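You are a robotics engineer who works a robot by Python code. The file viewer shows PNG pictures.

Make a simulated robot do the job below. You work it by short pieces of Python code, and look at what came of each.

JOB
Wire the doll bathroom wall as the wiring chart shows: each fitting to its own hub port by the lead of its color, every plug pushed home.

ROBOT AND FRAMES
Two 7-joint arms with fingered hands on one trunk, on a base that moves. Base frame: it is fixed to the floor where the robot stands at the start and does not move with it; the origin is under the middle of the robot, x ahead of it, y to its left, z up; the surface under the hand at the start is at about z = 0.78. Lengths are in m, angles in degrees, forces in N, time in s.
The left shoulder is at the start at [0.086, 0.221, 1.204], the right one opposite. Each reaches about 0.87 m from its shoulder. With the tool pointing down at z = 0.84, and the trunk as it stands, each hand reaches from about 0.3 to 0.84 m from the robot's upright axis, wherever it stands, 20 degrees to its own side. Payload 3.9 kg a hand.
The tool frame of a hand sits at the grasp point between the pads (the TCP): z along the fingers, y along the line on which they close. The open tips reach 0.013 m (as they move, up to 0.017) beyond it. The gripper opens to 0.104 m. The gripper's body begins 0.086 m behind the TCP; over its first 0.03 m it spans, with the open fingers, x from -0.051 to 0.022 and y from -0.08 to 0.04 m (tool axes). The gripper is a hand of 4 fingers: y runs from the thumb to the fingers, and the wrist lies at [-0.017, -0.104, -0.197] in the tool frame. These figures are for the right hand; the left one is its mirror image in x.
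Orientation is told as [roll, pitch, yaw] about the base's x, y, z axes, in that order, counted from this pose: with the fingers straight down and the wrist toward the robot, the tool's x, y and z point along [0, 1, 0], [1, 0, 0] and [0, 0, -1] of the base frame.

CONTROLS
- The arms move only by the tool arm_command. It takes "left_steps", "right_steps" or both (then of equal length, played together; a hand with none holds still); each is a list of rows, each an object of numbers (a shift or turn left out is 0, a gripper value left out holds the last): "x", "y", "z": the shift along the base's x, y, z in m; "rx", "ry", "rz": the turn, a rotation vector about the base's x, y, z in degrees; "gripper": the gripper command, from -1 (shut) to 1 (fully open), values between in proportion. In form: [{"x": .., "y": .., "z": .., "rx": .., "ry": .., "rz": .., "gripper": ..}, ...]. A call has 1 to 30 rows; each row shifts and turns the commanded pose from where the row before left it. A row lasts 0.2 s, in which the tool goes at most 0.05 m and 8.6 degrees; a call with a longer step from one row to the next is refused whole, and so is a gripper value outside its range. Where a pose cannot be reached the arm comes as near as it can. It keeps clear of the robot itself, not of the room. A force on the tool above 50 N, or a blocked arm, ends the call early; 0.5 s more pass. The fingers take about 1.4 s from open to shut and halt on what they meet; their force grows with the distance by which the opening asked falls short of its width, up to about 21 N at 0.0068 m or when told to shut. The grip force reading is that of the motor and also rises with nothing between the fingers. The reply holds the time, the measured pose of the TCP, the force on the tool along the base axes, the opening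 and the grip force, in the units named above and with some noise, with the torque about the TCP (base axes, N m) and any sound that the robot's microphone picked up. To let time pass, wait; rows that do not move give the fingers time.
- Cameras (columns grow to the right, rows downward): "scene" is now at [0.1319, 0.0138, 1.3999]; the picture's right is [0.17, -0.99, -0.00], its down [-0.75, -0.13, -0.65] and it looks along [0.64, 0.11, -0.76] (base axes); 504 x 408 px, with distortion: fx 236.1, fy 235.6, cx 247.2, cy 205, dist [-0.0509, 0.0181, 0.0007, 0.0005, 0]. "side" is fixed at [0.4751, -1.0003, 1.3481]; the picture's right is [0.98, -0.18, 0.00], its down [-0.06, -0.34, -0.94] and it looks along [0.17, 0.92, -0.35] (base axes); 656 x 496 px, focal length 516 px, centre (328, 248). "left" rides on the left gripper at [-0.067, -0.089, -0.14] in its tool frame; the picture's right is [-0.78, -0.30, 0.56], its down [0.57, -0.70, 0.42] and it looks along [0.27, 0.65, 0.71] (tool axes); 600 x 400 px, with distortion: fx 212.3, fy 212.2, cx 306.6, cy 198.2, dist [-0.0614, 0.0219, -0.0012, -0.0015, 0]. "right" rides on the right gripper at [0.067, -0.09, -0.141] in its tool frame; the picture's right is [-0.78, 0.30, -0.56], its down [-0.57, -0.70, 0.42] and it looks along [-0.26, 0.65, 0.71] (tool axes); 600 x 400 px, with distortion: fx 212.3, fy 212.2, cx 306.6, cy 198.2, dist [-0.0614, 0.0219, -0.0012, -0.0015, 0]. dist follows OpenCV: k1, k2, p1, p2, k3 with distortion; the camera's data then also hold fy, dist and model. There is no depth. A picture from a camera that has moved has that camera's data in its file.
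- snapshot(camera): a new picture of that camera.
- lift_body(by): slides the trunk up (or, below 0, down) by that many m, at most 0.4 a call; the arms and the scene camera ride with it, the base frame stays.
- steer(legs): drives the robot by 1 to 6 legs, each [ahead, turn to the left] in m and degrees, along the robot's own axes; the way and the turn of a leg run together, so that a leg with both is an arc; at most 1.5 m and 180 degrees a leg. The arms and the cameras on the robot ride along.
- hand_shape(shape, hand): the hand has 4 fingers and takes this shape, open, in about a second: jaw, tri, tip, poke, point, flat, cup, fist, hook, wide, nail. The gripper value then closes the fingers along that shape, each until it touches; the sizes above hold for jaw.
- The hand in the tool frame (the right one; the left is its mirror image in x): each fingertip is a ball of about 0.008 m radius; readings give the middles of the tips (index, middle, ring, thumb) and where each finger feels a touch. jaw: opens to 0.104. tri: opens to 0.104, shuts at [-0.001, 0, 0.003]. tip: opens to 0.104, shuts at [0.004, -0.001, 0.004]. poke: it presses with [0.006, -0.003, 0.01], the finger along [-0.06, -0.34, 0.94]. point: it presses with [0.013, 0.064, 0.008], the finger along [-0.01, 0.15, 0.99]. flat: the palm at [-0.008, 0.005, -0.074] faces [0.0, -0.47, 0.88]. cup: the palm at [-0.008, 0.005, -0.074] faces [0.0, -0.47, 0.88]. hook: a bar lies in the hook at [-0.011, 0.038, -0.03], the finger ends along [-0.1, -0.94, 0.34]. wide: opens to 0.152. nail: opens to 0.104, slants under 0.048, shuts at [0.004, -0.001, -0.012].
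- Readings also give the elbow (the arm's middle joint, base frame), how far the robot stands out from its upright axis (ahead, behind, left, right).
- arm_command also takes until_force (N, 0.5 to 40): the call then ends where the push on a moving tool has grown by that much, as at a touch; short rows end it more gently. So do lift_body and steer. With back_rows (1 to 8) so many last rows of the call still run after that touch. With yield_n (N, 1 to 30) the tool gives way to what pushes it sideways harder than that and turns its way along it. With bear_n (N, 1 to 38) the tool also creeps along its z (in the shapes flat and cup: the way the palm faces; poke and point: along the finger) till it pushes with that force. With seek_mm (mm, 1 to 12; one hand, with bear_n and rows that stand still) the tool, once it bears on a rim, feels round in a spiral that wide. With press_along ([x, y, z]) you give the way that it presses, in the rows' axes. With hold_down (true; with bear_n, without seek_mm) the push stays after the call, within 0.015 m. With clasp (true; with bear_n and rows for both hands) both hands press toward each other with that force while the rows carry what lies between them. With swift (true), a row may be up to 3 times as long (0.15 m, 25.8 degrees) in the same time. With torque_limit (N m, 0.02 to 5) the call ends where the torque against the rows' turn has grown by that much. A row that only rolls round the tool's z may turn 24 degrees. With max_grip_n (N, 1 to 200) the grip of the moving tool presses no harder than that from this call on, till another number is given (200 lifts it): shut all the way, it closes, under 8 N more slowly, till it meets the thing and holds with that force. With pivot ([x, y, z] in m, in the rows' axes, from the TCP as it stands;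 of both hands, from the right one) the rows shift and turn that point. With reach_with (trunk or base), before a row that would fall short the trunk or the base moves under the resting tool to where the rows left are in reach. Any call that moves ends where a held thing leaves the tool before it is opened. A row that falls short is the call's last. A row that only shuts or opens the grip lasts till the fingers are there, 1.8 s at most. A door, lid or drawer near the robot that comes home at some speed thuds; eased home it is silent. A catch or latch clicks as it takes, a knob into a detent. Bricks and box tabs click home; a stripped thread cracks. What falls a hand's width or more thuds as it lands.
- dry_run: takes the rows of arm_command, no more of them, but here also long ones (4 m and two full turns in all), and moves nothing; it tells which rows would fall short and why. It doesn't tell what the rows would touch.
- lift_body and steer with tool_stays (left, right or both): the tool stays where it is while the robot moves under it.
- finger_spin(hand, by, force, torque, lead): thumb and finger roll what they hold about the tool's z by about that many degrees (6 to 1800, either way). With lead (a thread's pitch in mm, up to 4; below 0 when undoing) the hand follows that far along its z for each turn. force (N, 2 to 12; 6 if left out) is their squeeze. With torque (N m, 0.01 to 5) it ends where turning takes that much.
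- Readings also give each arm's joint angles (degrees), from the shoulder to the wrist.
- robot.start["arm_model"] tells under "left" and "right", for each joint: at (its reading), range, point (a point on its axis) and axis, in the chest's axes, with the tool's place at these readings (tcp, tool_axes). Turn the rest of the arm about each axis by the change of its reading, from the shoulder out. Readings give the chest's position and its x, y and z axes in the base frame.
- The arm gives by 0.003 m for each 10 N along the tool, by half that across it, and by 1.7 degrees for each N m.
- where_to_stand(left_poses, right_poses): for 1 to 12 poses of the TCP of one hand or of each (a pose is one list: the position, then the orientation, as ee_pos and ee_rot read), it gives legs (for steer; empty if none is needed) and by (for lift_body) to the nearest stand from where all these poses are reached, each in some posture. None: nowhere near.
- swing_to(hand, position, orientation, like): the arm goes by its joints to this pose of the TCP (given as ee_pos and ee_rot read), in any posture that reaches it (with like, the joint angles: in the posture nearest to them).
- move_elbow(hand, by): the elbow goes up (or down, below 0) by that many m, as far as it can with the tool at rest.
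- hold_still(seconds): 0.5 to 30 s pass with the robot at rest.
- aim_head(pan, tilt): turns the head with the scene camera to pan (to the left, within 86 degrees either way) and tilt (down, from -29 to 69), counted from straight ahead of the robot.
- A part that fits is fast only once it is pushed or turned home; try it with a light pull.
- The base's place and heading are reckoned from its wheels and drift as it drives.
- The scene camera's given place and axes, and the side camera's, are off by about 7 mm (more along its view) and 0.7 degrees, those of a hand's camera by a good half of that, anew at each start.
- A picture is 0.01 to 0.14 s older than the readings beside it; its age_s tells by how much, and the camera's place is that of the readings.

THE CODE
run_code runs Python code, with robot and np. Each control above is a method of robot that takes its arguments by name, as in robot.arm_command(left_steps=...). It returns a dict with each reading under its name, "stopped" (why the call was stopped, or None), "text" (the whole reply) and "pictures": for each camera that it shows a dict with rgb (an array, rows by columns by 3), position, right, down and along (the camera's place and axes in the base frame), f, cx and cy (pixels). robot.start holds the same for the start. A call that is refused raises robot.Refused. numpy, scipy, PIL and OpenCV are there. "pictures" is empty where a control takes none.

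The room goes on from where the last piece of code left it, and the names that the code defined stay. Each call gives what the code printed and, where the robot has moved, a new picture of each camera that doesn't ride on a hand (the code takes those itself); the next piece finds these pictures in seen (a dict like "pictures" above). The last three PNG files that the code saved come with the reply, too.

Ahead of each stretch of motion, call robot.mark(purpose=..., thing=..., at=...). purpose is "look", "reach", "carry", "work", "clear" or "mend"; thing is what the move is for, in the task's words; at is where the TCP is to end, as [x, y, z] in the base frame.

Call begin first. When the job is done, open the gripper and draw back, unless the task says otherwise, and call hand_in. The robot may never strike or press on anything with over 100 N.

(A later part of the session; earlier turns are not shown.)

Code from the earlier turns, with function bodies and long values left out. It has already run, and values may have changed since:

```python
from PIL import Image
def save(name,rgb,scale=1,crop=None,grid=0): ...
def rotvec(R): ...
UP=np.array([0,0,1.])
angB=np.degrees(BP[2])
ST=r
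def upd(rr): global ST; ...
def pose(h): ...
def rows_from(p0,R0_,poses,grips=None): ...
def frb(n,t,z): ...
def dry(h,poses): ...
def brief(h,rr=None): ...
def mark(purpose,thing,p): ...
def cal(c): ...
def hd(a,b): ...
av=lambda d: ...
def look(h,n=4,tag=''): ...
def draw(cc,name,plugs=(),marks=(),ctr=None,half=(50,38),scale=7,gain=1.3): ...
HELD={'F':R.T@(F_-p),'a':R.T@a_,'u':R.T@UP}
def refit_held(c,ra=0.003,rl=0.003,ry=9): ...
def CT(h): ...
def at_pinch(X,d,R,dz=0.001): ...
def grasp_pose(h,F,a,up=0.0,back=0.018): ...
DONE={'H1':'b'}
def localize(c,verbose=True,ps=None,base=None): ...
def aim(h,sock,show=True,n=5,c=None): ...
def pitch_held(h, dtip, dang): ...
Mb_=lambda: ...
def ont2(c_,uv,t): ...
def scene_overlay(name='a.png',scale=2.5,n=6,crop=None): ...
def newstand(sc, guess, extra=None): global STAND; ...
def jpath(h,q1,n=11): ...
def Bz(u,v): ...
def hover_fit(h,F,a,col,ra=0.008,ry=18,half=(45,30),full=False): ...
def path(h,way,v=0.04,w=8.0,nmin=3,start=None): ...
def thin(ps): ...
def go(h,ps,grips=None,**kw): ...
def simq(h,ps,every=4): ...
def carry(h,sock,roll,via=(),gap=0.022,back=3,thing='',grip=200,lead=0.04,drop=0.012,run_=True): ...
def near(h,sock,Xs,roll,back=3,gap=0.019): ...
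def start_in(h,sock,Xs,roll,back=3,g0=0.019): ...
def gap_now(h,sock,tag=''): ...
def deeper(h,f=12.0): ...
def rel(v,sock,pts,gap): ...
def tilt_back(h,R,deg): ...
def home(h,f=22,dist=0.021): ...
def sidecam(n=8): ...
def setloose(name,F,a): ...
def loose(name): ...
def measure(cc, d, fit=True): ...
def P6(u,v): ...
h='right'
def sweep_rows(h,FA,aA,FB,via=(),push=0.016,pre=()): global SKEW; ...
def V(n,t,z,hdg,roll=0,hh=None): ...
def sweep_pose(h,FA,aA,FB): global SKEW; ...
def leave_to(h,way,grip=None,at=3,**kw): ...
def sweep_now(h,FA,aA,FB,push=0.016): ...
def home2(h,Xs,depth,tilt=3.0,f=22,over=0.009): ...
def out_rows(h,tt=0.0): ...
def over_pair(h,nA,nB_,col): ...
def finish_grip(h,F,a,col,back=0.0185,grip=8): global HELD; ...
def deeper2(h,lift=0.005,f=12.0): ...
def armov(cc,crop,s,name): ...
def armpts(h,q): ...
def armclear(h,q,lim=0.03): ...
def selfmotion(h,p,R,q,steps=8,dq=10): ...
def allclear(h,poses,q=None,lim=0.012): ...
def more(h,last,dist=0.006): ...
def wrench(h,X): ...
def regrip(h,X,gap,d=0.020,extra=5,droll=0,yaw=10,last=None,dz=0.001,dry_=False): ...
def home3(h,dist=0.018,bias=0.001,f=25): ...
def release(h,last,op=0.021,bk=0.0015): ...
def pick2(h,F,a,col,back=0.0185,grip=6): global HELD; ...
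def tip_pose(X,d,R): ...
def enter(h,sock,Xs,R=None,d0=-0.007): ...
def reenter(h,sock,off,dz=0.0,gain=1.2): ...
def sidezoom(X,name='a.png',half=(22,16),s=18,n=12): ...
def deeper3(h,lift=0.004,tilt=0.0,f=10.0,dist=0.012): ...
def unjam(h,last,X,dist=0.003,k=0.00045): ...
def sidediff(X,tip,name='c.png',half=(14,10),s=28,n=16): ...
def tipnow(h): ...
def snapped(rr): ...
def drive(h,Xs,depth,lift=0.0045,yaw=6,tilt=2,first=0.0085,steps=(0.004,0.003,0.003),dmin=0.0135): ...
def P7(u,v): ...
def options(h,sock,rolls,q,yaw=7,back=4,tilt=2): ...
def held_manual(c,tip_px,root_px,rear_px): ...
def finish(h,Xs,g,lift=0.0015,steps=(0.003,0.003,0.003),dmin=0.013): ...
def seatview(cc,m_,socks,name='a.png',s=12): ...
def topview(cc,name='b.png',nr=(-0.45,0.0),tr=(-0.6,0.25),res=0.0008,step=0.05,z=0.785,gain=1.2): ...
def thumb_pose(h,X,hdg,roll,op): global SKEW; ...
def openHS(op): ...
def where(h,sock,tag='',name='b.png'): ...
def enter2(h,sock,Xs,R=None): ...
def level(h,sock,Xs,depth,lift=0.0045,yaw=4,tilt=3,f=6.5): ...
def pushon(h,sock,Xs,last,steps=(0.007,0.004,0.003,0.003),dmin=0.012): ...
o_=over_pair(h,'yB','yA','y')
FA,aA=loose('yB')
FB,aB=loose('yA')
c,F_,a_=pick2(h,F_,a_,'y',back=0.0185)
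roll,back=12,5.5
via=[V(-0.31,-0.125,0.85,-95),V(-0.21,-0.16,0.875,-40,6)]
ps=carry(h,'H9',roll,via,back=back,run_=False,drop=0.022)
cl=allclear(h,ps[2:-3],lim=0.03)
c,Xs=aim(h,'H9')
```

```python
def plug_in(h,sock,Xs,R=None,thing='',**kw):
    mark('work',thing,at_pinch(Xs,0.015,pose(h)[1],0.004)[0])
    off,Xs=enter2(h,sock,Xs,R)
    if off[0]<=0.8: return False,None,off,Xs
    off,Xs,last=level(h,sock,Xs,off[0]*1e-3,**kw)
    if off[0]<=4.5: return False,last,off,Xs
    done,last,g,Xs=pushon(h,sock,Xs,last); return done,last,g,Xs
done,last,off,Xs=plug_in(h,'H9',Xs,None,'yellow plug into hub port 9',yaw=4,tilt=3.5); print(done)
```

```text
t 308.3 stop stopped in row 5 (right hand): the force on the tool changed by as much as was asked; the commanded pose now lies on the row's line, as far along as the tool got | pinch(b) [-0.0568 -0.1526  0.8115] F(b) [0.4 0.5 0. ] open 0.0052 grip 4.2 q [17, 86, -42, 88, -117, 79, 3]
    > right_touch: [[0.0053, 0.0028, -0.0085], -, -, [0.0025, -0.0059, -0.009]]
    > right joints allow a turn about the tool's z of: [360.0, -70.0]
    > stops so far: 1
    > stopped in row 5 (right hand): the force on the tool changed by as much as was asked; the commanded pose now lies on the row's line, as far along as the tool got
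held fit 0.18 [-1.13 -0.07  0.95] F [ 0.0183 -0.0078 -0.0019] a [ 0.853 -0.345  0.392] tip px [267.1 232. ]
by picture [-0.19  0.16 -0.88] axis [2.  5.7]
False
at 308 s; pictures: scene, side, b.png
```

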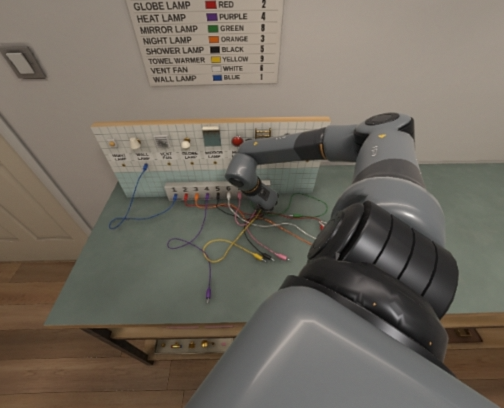

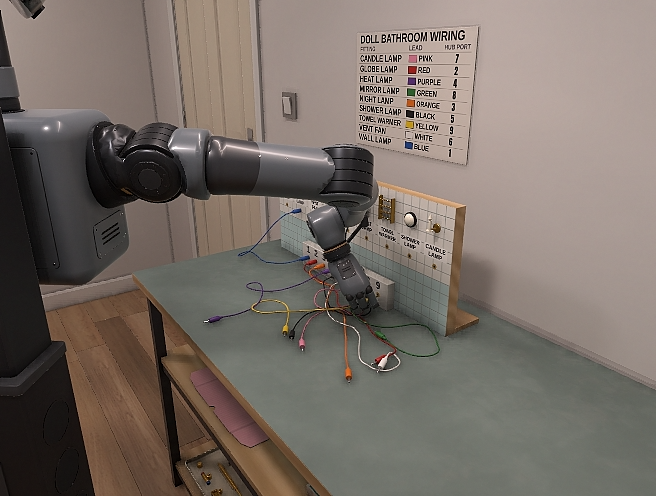

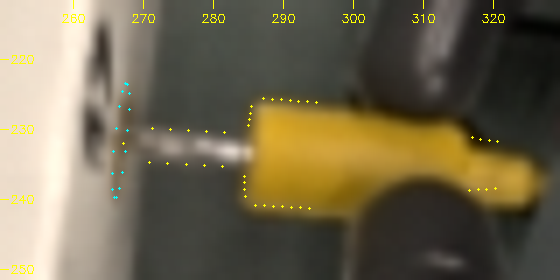

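```python
sidediff(Xs,tipnow(h),'b.png')
off,Xs,last=level(h,'H9',Xs,0.0,lift=0.005,yaw=4,tilt=3.5)
if off[0]>4.5: done,last,g,Xs=pushon(h,'H9',Xs,last); print(done)
```

```text
{'hub': (-1, 'tIP'), 'towel': (4, 'cam'), 'plugH8': (6, 'tIP'), 'A_heat': (11, 'disc')}
t 309.8 stop None | pinch(b) [-0.0494 -0.1515  0.8166] F(b) [-1.8  0.3 -0.8] open 0.0034 grip 21.1 q [18, 85, -42, 88, -119, 80, 8]
    > right_touch: [[0.0038, 0.0036, -0.0073], -, -, [0.0017, -0.007, -0.0068]]
    > right joints allow a turn about the tool's z of: [320.0, -70.0]
    > stops so far: 1
F(b) [-1.8  0.3 -0.8] M about pin [ 0.002 -0.027  0.006] index [-28.  -11.6   1.7] thumb [-30.6  10.8   5.8]
held fit 0.18 [-1.31  1.4   3.24] F [ 0.0167 -0.0086 -0.0025] a [ 0.831 -0.397  0.39 ] tip px [268.6 234.7]
by picture [6.6  1.8  7.33] axis [1.9 9.6]
shift mm [-0.  -0.1 -0.5]
t 310.8 stop None | pinch(b) [-0.0456 -0.1506  0.817 ] F(b) [-8.8 -0.1  0.7] open 0.0028 grip 21.0 q [18, 84, -42, 86, -119, 80, 7]
    > right_touch: [[0.0042, 0.0047, -0.0074], -, -, [0.001, -0.0052, -0.0075]]
    > right joints allow a turn about the tool's z of: [360.0, -70.0]
    > stops so far: 1
F(b) [-8.8 -0.1  0.7] M about pin [-0.041  0.028  0.033] index [-24.4 -10.5   3.2] thumb [-27.9  11.9   6.5]
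shift mm [ 0.  -0.6  0.5]
t 311.6 stop None | pinch(b) [-0.0405 -0.1512  0.8168] F(b) [-8.9  1.   0.6] open 0.0028 grip 20.9 q [19, 84, -42, 86, -119, 80, 6]
    > right_touch: [[0.0047, 0.0045, -0.0075], -, -, [-0.0003, -0.0064, -0.007]]
    > right joints allow a turn about the tool's z of: [360.0, -70.0]
    > heard: snap
    > stops so far: 1
F(b) [-8.9  1.   0.6] M about pin [0.018 0.046 0.   ] index [-19.3  -9.1   4. ] thumb [-22.8  11.3   6.3]
shift mm [ 0.  -0.   0.8]
t 312.5 stop None | pinch(b) [-0.0394 -0.1513  0.8173] F(b) [-11.7   0.7   0.3] open 0.0027 grip 20.8 q [19, 84, -42, 85, -119, 80, 6]
    > right_touch: [[0.0044, 0.0042, -0.0071], -, -, [0.0002, -0.0063, -0.0073]]
    > right joints allow a turn about the tool's z of: [360.0, -70.0]
    > stops so far: 1
F(b) [-11.7   0.7   0.3] M about pin [0.002 0.05  0.   ] index [-18.2  -9.2   4.5] thumb [-21.7  11.2   6.9]
gap mm -0.5 fit 0.18 [ 5.5 -0.1  0.3]
True
at 312 s; pictures: scene, side, b.png, a.png, c.png
```

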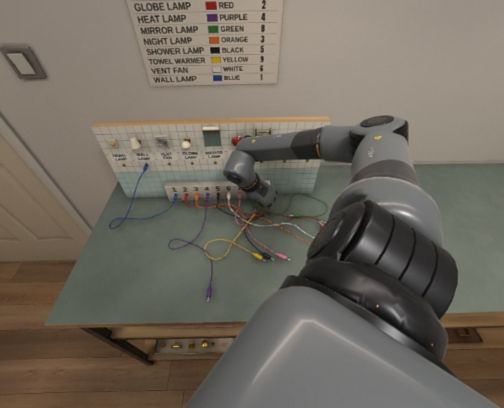

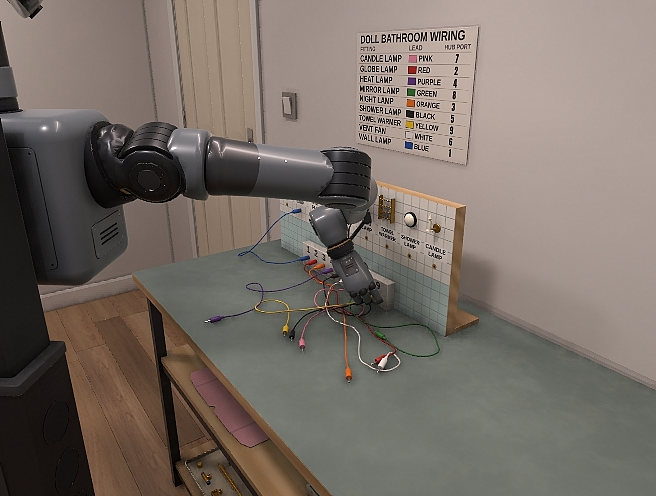

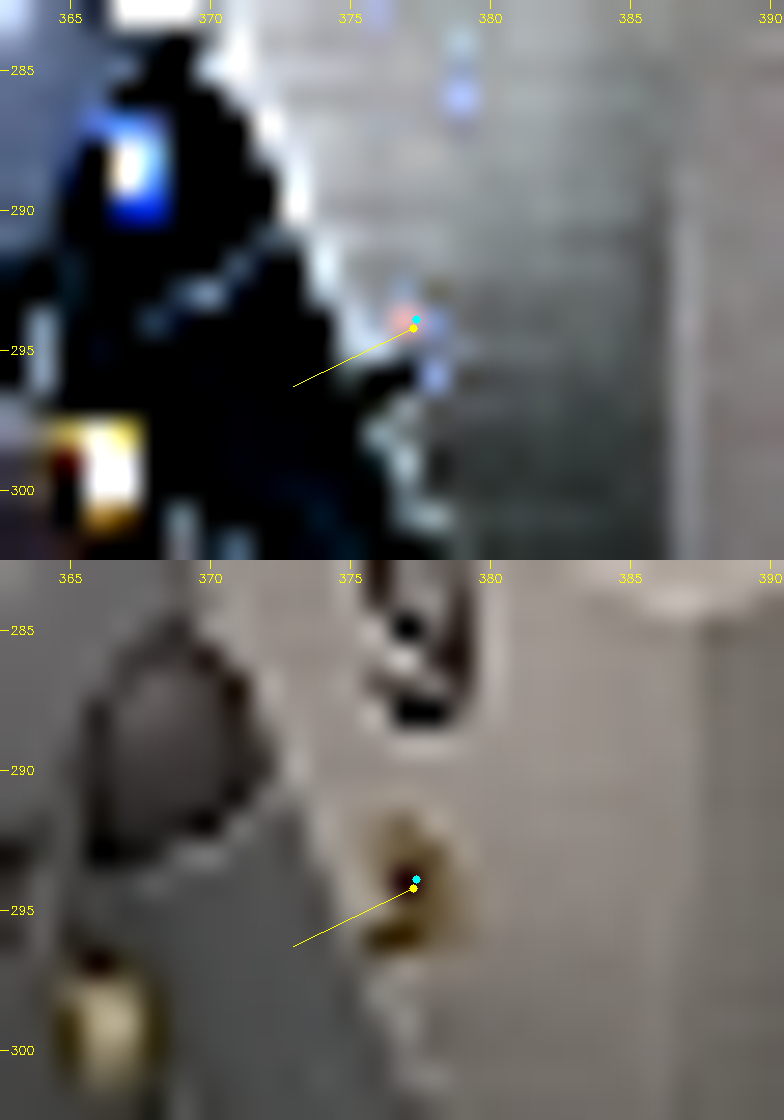

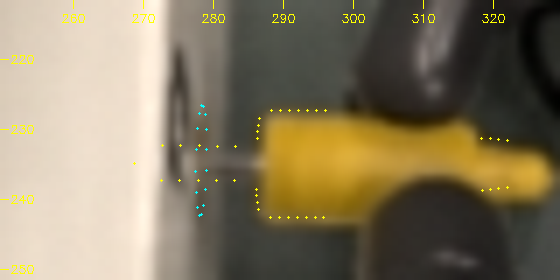

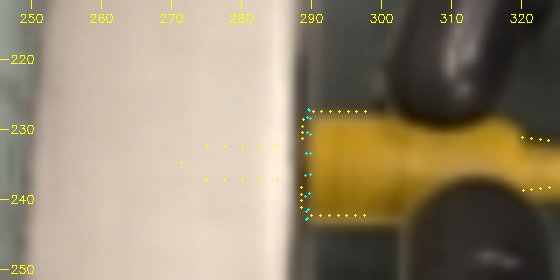

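```python
DONE['H9']='y'
sc_=sidecam(12); topview(sc_,'a.png',tr=(-0.45,0.2),res=0.0006)
c=look(h,6,tag='H9 done'); c['obs']={}; m_,c2=localize(c,False); cc=cal(c)
save('b.png',c['rgb']*1.25,3,(250,20,560,400),20)
seatview(cc,m_,['H9','H8','H7'],'c.png')
```

```text
at 312 s; pictures: a.png, b.png, c.png
```

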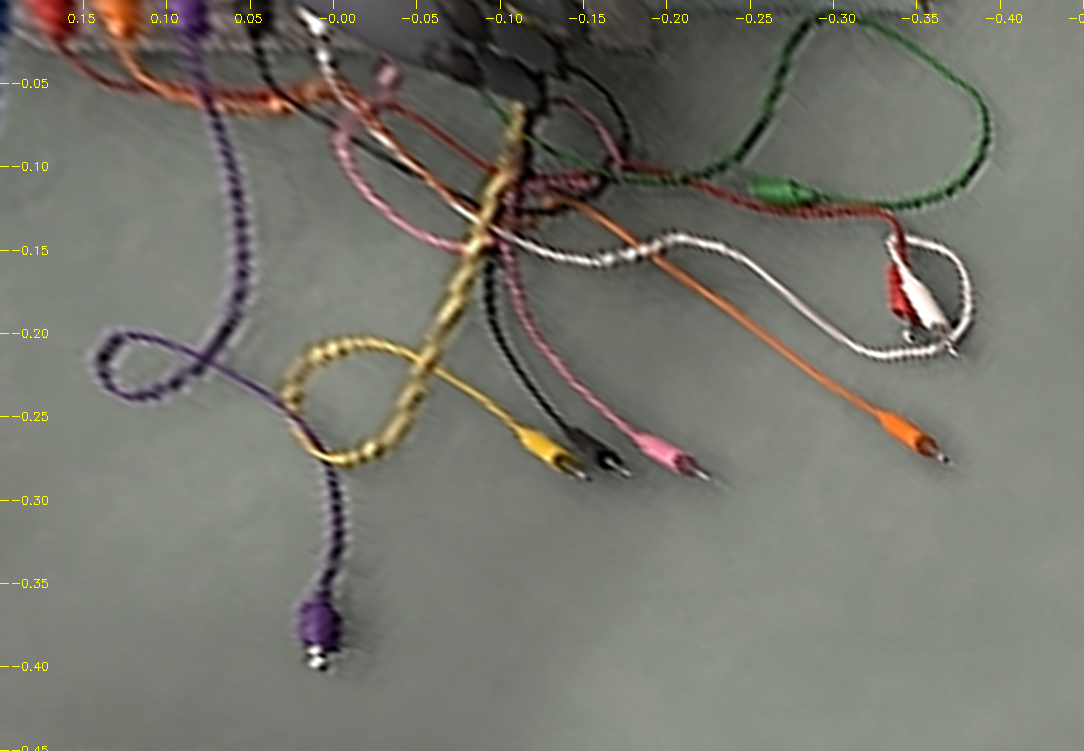

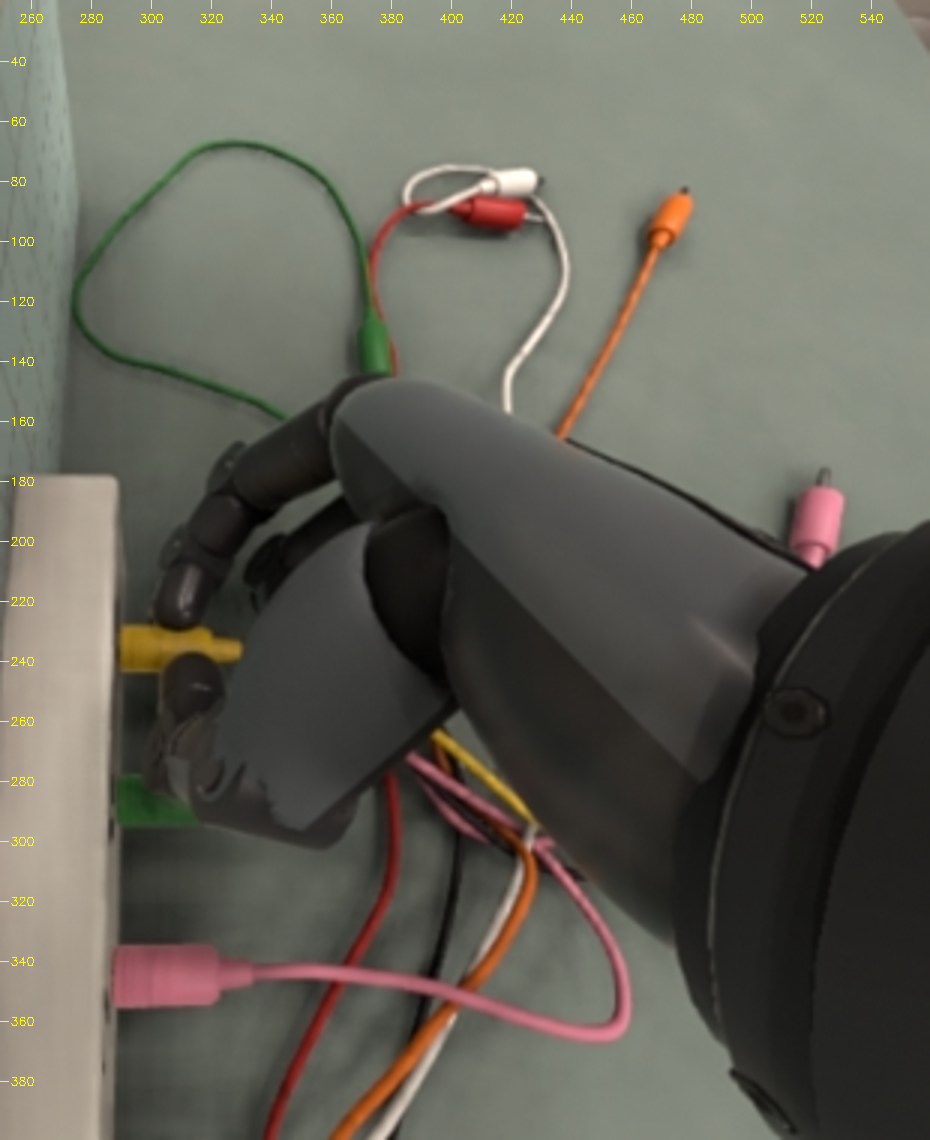

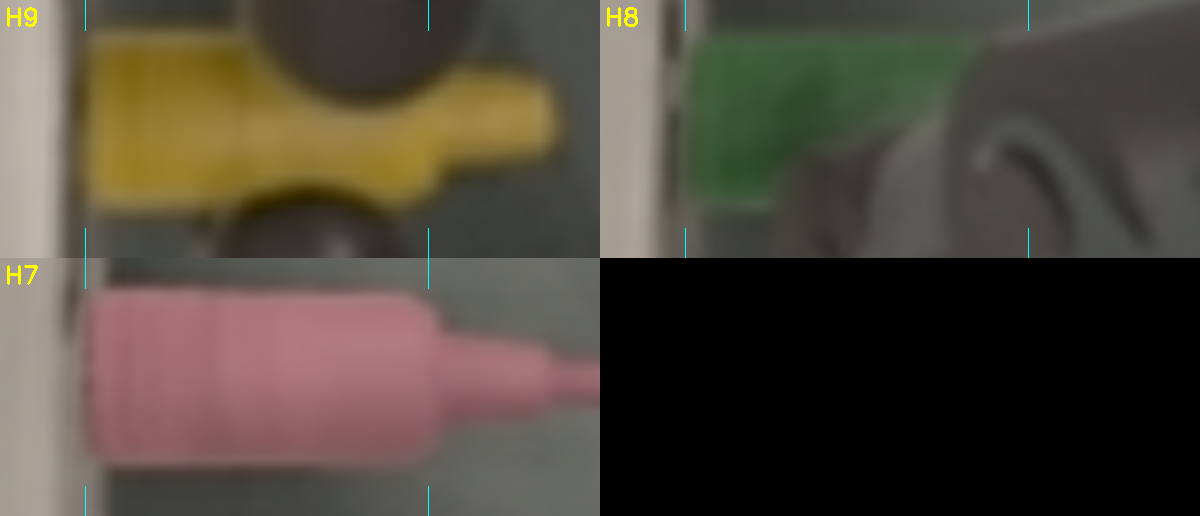

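```python
setloose('gB',frb(-0.115,-0.256,0.786),av(87+angB)); F,a=loose('gB')
way=[V(-0.135,-0.18,0.87,22,12),V(-0.14,-0.25,0.86,62,10),grasp_pose(h,F,a,0.04),grasp_pose(h,F,a,0.022)]
ps,gr=leave_to(h,way); print(len(ps),allclear(h,ps,lim=0.015)); tx=dry(h,thin(ps)); print(tx[:200]); assert tx.startswith('every')
mark('clear','yellow lead, hub port 9',ps[3][0]); release(h,last)
ps,gr=leave_to(h,way)
mark('reach','green lead',grasp_pose(h,F,a)[0])
go(h,ps,gr)
c,F_,a_=hover_fit(h,F,a,'g',full=True); topview(cal(c),'c.png',nr=(-0.22,-0.02),tr=(-0.38,-0.1),res=0.0003,step=0.02,z=0.786,gain=1.3);
```

```text
18 {'hub': (3, 'tIP'), 'heat': (13, 'cam2'), 'towel': (4, 'cam'), 'plugH8': (13, 'tIP'), 'plugH9': (4, 'idx'), 'A_heat': (15, 'disc')}
every row is in reach
right fingertips at the last pose, as now bent (base frame): [[0.784, -0.067, 0.811], [0.781, -0.102, 0.846], [0.781, -0.123, 0.846], [0.766, -0.079, 0.81]]
t 314.4 stop None | pinch(b) [-0.0395 -0.1496  0.8171] F(b) [ 0.9 -0.7  0.7] open 0.0222 grip 0.0 q [19, 84, -42, 86, -119, 80, 6]
    > right joints allow a turn about the tool's z of: [360.0, -70.0]
    > stops so far: 1
t 318.8 stop None | pinch(b) [-0.1175 -0.2751  0.8114] F(b) [ 0.6 -0.3  0.5] open 0.0219 grip 0.1 q [71, 122, -128, 111, -165, 18, -34]
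    > right joints allow a turn about the tool's z of: [340.0, -10.0]
    > stops so far: 1
plug fit 0.22 [-1.2  1.9 -0.2] face(b) [-0.117  -0.2571  0.786 ] heading(b) 86.8
at 319 s; pictures: scene, side, b.png, a.png, c.png
```

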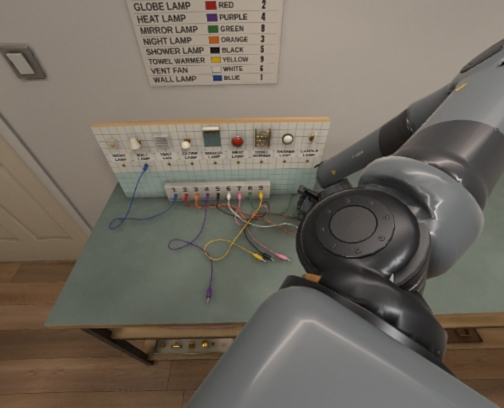

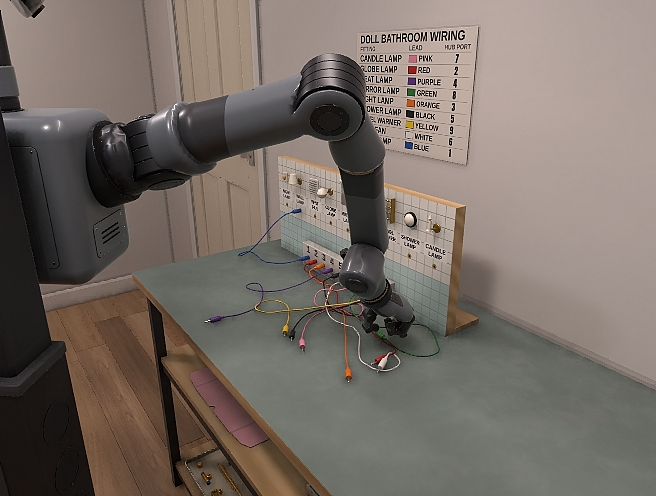

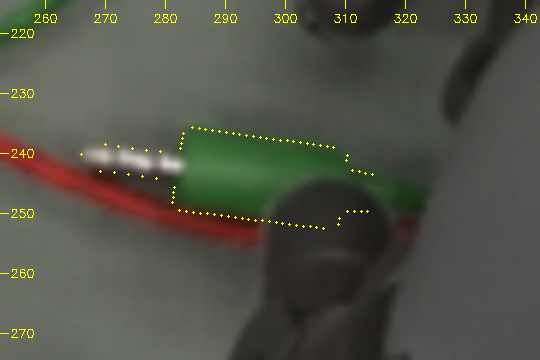

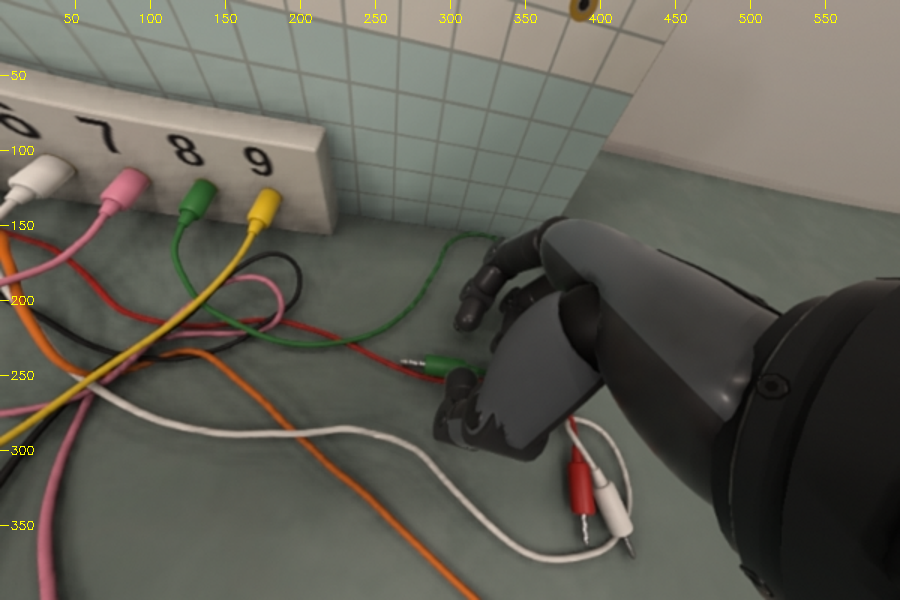

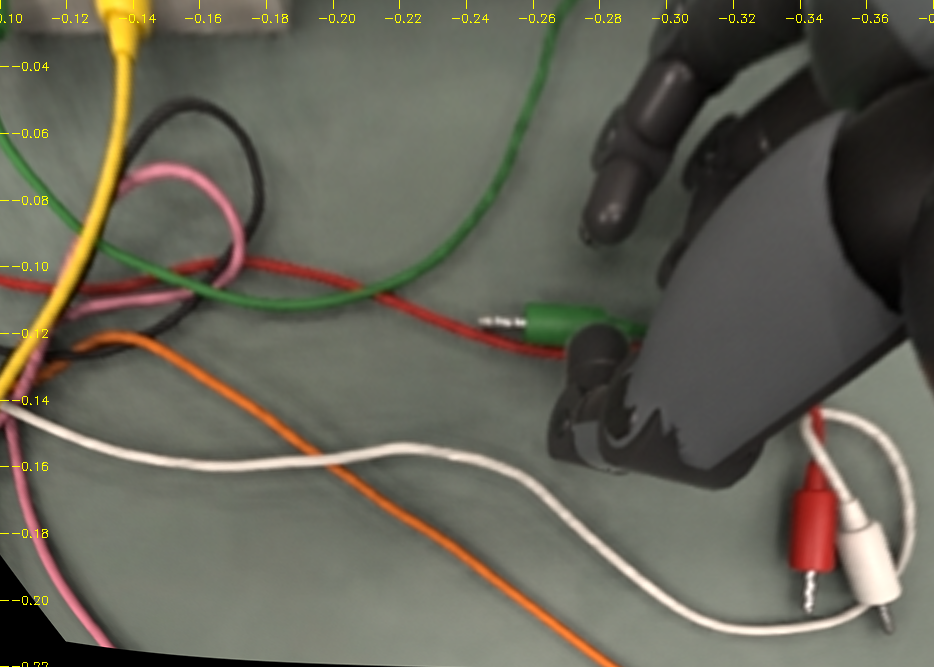

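```python
sh=av(hd(0*a_,a_)-90)
g0=grasp_pose(h,F_,a_,0.0062,0.017)
ps=[(g0[0]+UP*0.007,g0[1]),g0]+[(g0[0]+sh*d,g0[1]) for d in (0.006,0.015,0.024)]+[(g0[0]+sh*0.0205+UP*0.002,g0[1])]
print(allclear(h,ps,lim=0.02)); go(h,ps)
c,F2,a2=hover_fit(h,F_+sh*0.02,a_,'g',full=True)
```

```text
{'table': (7, 'rPIP'), 'REACH': (3, '')}
t 320.4 stop None | pinch(b) [-0.0969 -0.2745  0.7981] F(b) [-0.3 -0.3  0.1] open 0.0219 grip 0.1 q [88, 120, -145, 104, -163, 16, -37]
    > right joints allow a turn about the tool's z of: [340.0, 0.0]
    > stops so far: 1
plug fit 0.21 [ 0.3  3.7 -7.1] face(b) [-0.1007 -0.2577  0.786 ] heading(b) 79.7
at 320 s; pictures: scene, side, b.png, a.png
```

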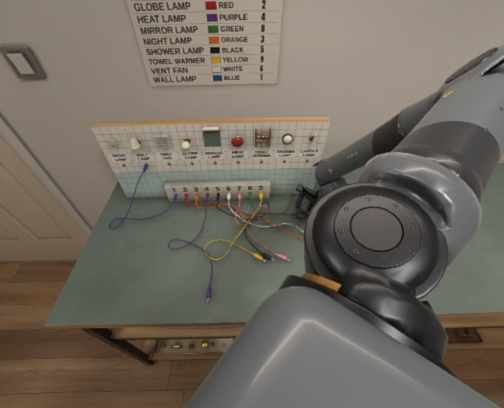

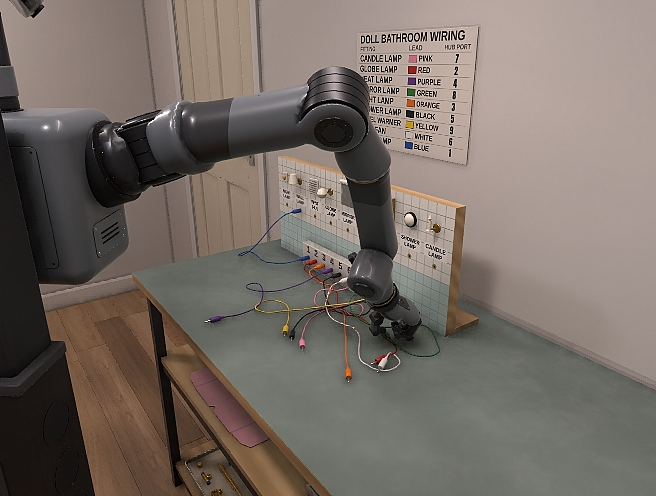

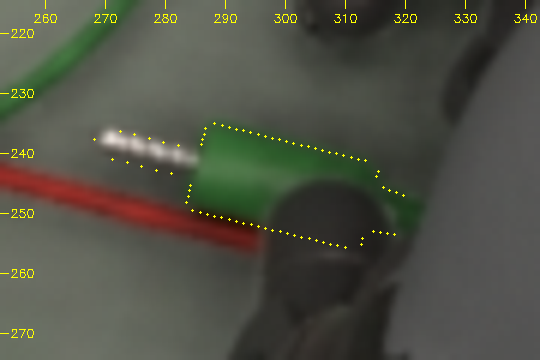

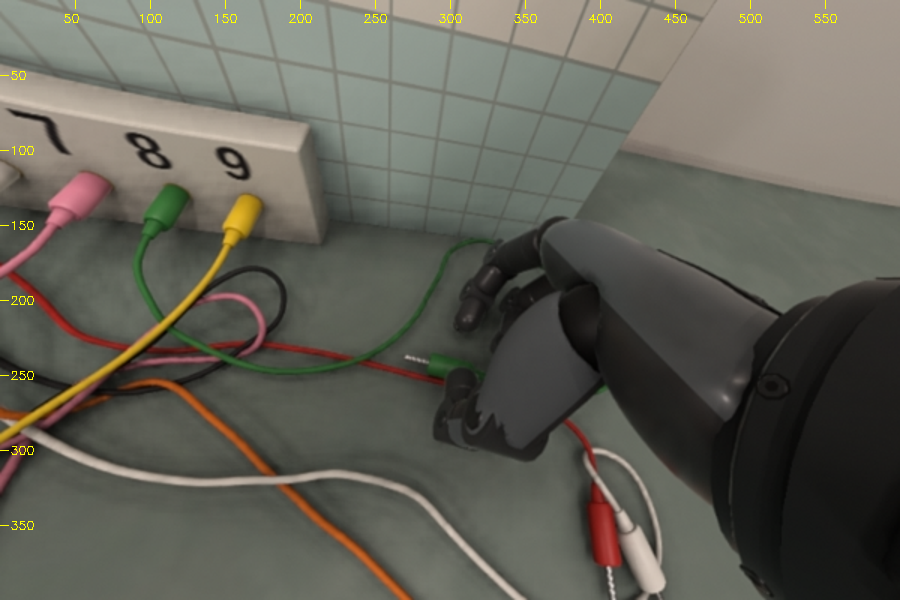

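```python
sc_=sidecam(12)
kw=dict(nr=(-0.2,-0.02),tr=(-0.41,-0.19),res=0.0004,step=0.02,z=0.784,gain=1.4)
Image.fromarray(np.hstack([topview(sc_,None,**kw),topview(cal(c),None,**kw)])).save('a.png')
save('b.png',sc_['rgb']*1.4,10,(360,310,450,380),10);
```

```text
at 320 s; pictures: a.png, b.png
```

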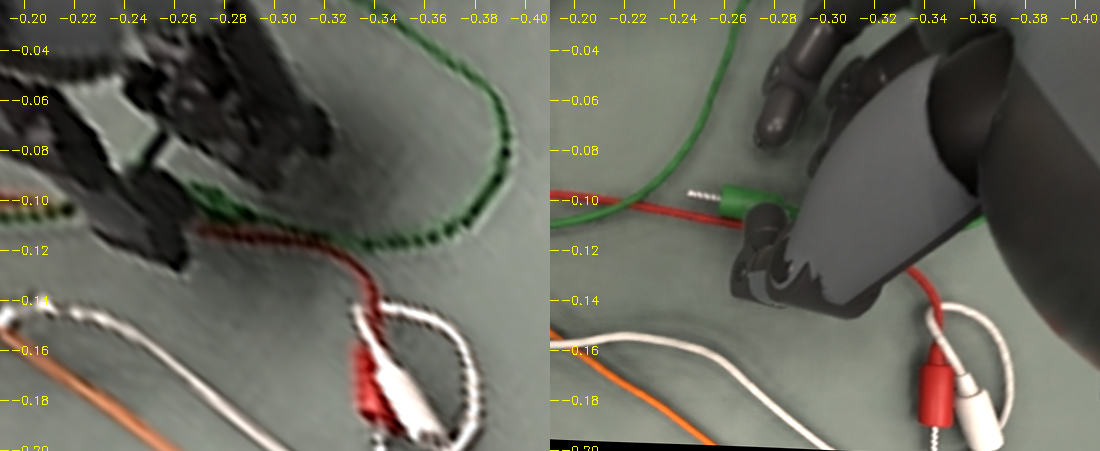

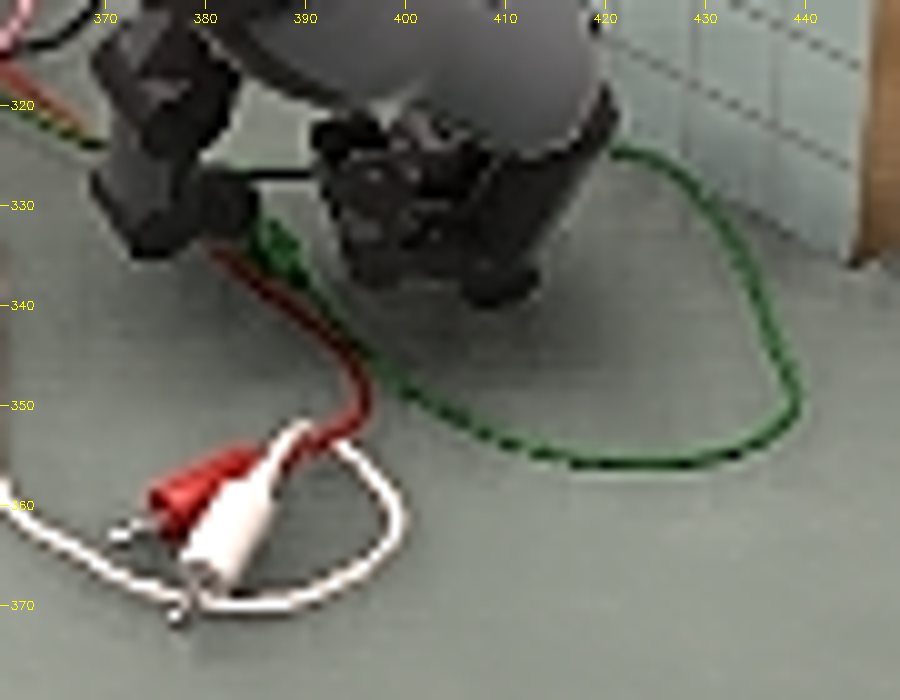

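```python
sh=av(hd(0*a2,a2)-90); a3=av(84+angB)
g0=grasp_pose(h,F2,a3,0.0068,0.017)
ps=[(g0[0]+sh*d,g0[1]) for d in (0.004,0.011,0.019,0.024)]+[(g0[0]+sh*0.0205+UP*0.001,g0[1])]
print(allclear(h,ps,lim=0.02)); print(dry(h,ps+[grasp_pose(h,F2+sh*0.018,av(80+angB),0.0)])[:330])
for hg in (70,80,90,100): print(hg,dry(h,[grasp_pose(h,F2+sh*0.018,av(hg+angB),0.0)])[:130])
```

```text
{'table': (7, 'rPIP')}
every row is in reach
right fingertips at the last pose, as now bent (base frame): [[0.817, -0.062, 0.789], [0.799, -0.093, 0.815], [0.795, -0.113, 0.815], [0.78, -0.07, 0.79]]
70 every row is in reach
right fingertips at the last pose, as now bent (base frame): [[0.815, -0.066, 0.789], [0.791, -0.093, 0.815]
80 every row is in reach
right fingertips at the last pose, as now bent (base frame): [[0.817, -0.062, 0.789], [0.799, -0.093, 0.815]
90 right hand would fall short: row 1 (row 1: joint 3, 5 at its end (1 is at the shoulder); short by 0.009 m and 2.0 degrees; another
100 right hand would fall short: row 1 (row 1: joint 3, 5 at its end (1 is at the shoulder); short by 0.014 m and 10.0 degrees; anothe
at 320 s; pictures: scene, side
```

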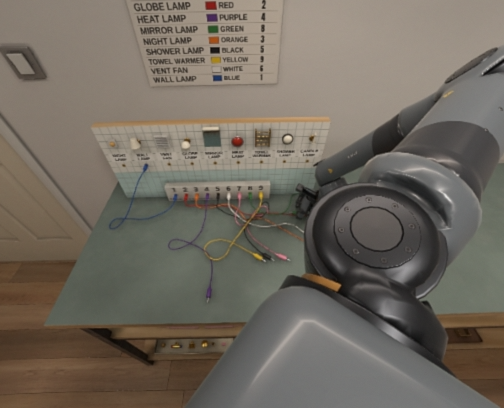

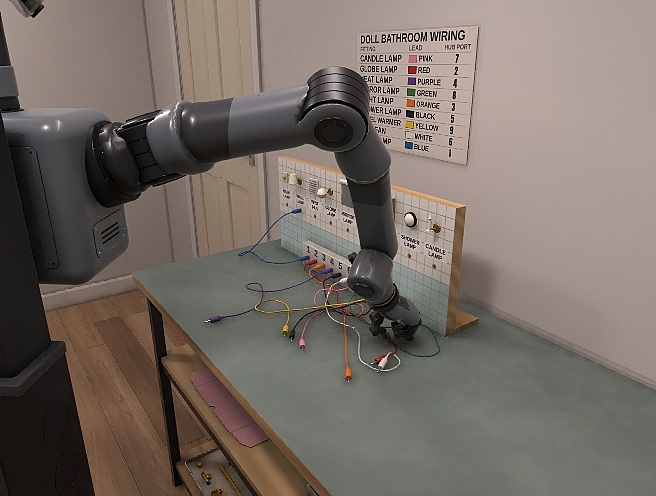

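```python
g0=grasp_pose(h,F2,a2,0.0068,0.017)
ps=[(g0[0]+sh*d,g0[1]) for d in (0.004,0.011,0.019,0.024)]+[(g0[0]+sh*0.0205+UP*0.001,g0[1])]
go(h,ps)
c,F3,a3=hover_fit(h,F2+sh*0.018,av(75+angB),'g',full=True)
```

```text
t 321.9 stop None | pinch(b) [-0.0843 -0.2785  0.7974] F(b) [ 0.2 -0.1 -0.5] open 0.0219 grip 0.0 q [85, 116, -143, 103, -161, 20, -29]
    > right joints allow a turn about the tool's z of: [340.0, 0.0]
    > stops so far: 1
plug fit 0.16 [ 0.3  1.6 -5.9] face(b) [-0.0844 -0.2602  0.786 ] heading(b) 69.1
at 322 s; pictures: scene, side, b.png, a.png
```

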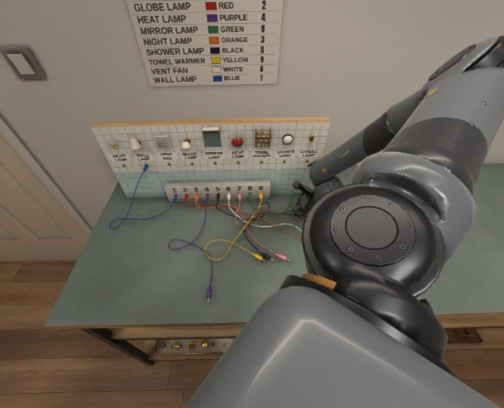

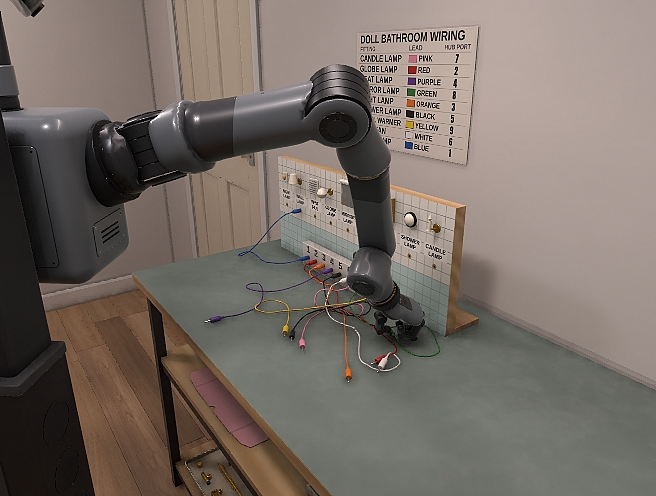

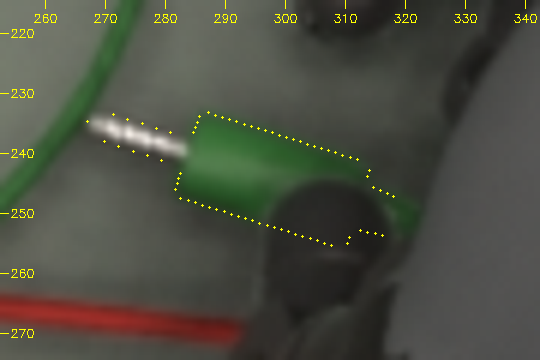

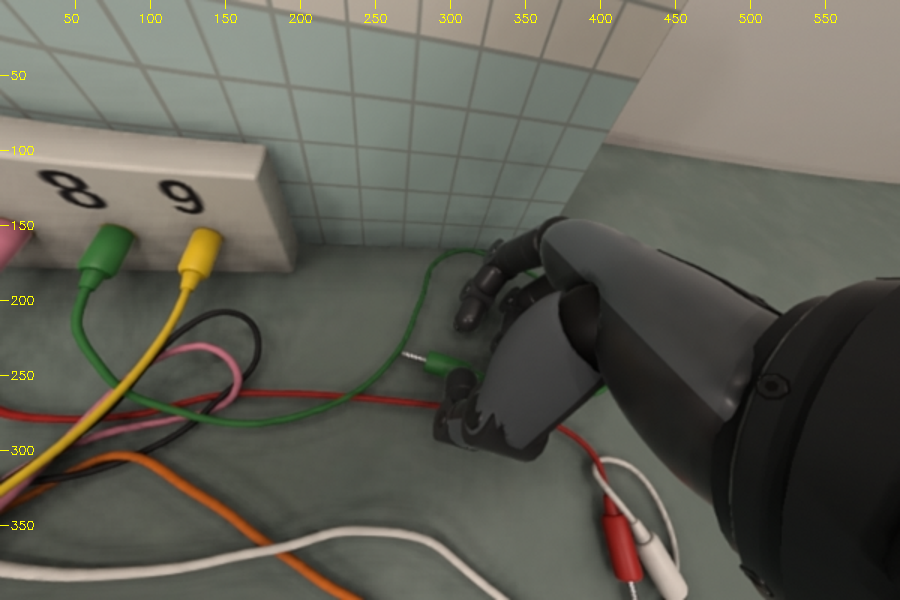

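```python
def pick2(h,F,a,col,back=0.0185,grip=6,corr=-0.0003):
    global HELD
    g=grasp_pose(h,F,a,0.0012,back); p,R=pose(h); hz=p[2]-g[0][2]
    g1=(g[0]+UP*min(0.009,hz*0.85),g[1]); ps=[g1,(g[0]+UP*0.003,g[1]),g]
    if np.linalg.norm(g1[0]-p)>0.025 or np.degrees(np.linalg.norm(rotvec(g[1]@R.T)))>8: ps=path(h,[(g[0]+UP*min(0.014,hz*0.9),g[1])],v=0.02,w=7,nmin=2)+ps[1:]
    upd(robot.arm_command(**{h+'_steps':rows_from(p,R,ps)}))
    if ST['stopped']: brief(h); raise RuntimeError('stopped')
    upd(robot.arm_command(**{h+'_steps':[{},{},{}]},bear_n=3,press_along=[0,0,-1])); print('down z',round((pose(h)[0]+pose(h)[1]@CT(h))[2],4),ST.get(h+'_touch'))
    upd(robot.arm_command(**{h+'_steps':[dict(gripper=-1)]},bear_n=3,press_along=[0,0,-1],max_grip_n=grip))
    if ST[h+'_grip_force']<2.5: upd(robot.arm_command(**{h+'_steps':[dict(gripper=-1),{}]},max_grip_n=8))
    brief(h)
    p,R=pose(h); cz=(p+R@CT(h)); F0=cz+a*back-UP*0.0042
    HELD=dict(F=R.T@(F0-p),a=R.T@a,u=R.T@UP,col=col)
    c=look(h,tag='shut'); F_,a_=refit_held(c,0.004,0.003,12)
    draw(cal(c),'b.png',[(F_,a_,True)],ctr=(298,238) if h=='right' else (315,238),half=(45,25),scale=7)
    pitch_held(h,corr,0)
    return c,F_,a_
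c,F_,a_=pick2(h,F3+av(-19+angB)*0.003,av(71+angB),'g',back=0.018)
save('a.png',c['rgb']*1.3,3,(200,150,420,320),20)
qF=np.array([50,84,-78,86,-107,74,7.])
options(h,'F4',(-5,5,15,25,35),qF,tilt=2,yaw=4,back=3)
```

```text
down z 0.789 [[0.0041, 0.021, -0.0053], None, None, None]
t 325.1 stop None | pinch(b) [-0.0875 -0.2773  0.7896] F(b) [-0.7  0.1  4. ] open 0.0088 grip 5.3 q [84, 112, -144, 105, -160, 27, -20]
    > right_touch: [[0.0064, 0.0029, -0.0102], -, -, [-0.0027, -0.0081, -0.0069]]
    > right joints allow a turn about the tool's z of: [340.0, 0.0]
    > stops so far: 1
held fit 0.23 [-1.05 -0.21 -1.31] F [ 0.0176 -0.0066 -0.002 ] a [ 0.888 -0.241  0.392] tip px [268.7 229.4]
-5 {'board': (-2, 'cam')} 
    push {'board': (-2, 'cam'), 'globe': (4, 'flange')}
5 {'board': (9, 'cam')} 
    push {'board': (1, 'tIP')}
15 {} 
    push {'board': (1, 'tIP')}
25 {} 
    push {'board': (1, 'tIP'), 'mirror': (9, 'tMCP')}
35 {} 
    push {'board': (2, 'tIP'), 'mirror': (9, 'tMCP')}
at 325 s; pictures: scene, side, b.png, a.png
```

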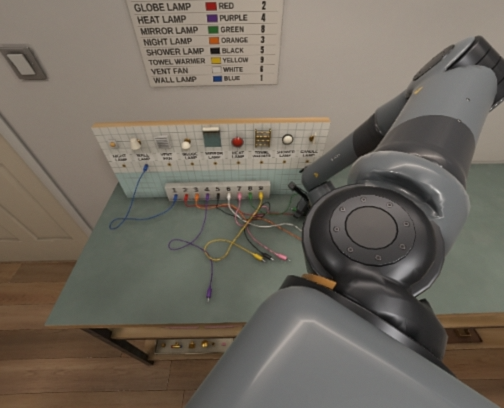

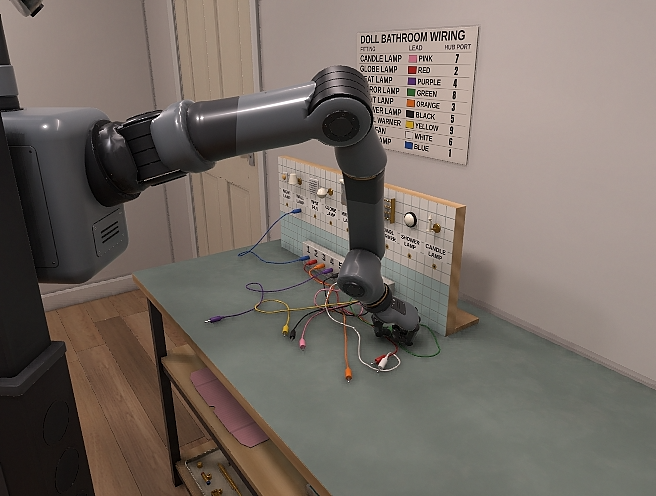

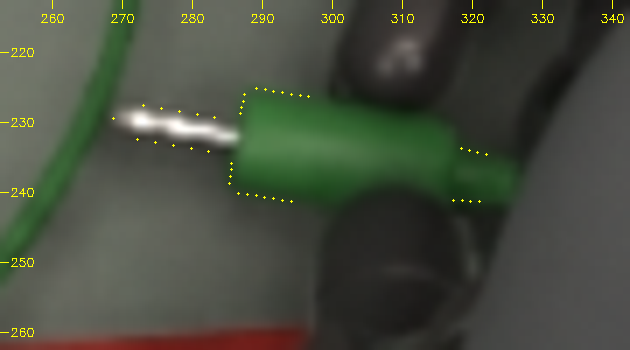

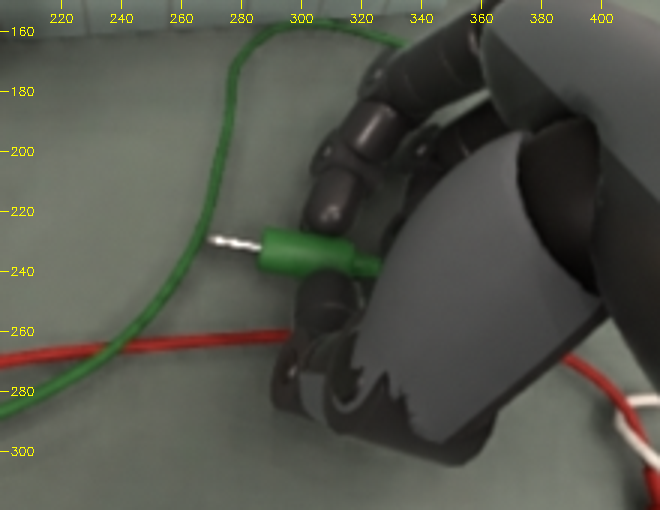

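```python
roll,back=11,5
via=[V(-0.11,-0.26,0.86,52,5),V(-0.14,-0.15,0.92,20,10)]
ps=carry(h,'F4',roll,via,gap=0.034,back=back,run_=False,lead=0.035); cl=allclear(h,ps[2:],lim=0.03); print(cl)
tg=carry(h,'F4',roll,via,gap=0.034,back=back,thing='green lead to the mirror lamp',grip=7,lead=0.035)
c,Xs=aim(h,'F4'); sidediff(Xs,tipnow(h),'a.png',half=(20,10),s=22); save('c.png',c['rgb'],1.5,grid=50); print(allclear(h,[tip_pose(Xs,0.007,pose(h)[1])]))
```

```text
15 path {} | in {'board': (13, 'tIP')}
every row is in reach
right fingertips at the last pose, as now bent (base frame): [[0.725, 0.191, 0.926], [0.693, 0.189, 0.952], [0.672, 0.189, 0.953], [0.714, 0.213, 0.932]]
{}
15 path {} | in {'board': (13, 'tIP')}
t 328.7 stop None | pinch(b) [-0.0505 -0.0029  0.929 ] F(b) [0.6 0.4 0.3] open 0.0038 grip 3.5 q [85, 79, -106, 82, -95, 82, 5]
    > right_touch: [[0.0051, 0.0019, -0.01], -, -, [0.0022, -0.0079, -0.0102]]
    > right joints allow a turn about the tool's z of: [150.0, -110.0]
    > stops so far: 1
held fit 0.2 [-0.03  2.35  4.04] F [ 0.017  -0.009  -0.0022] a [ 0.867 -0.308  0.391] tip px [268.  233.3]
loc [] lines 48 inl 48 shift(b) [ 0.6  -1.32 -0.54] rot [-0.05  0.05  0.06] res 
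tip - socket [-19.12   0.69  -1.1 ] axis [5.  5.4] ring off (np.float64(0.24), np.float64(0.05))
{}
at 329 s; pictures: scene, side, b.png, a.png, c.png
```

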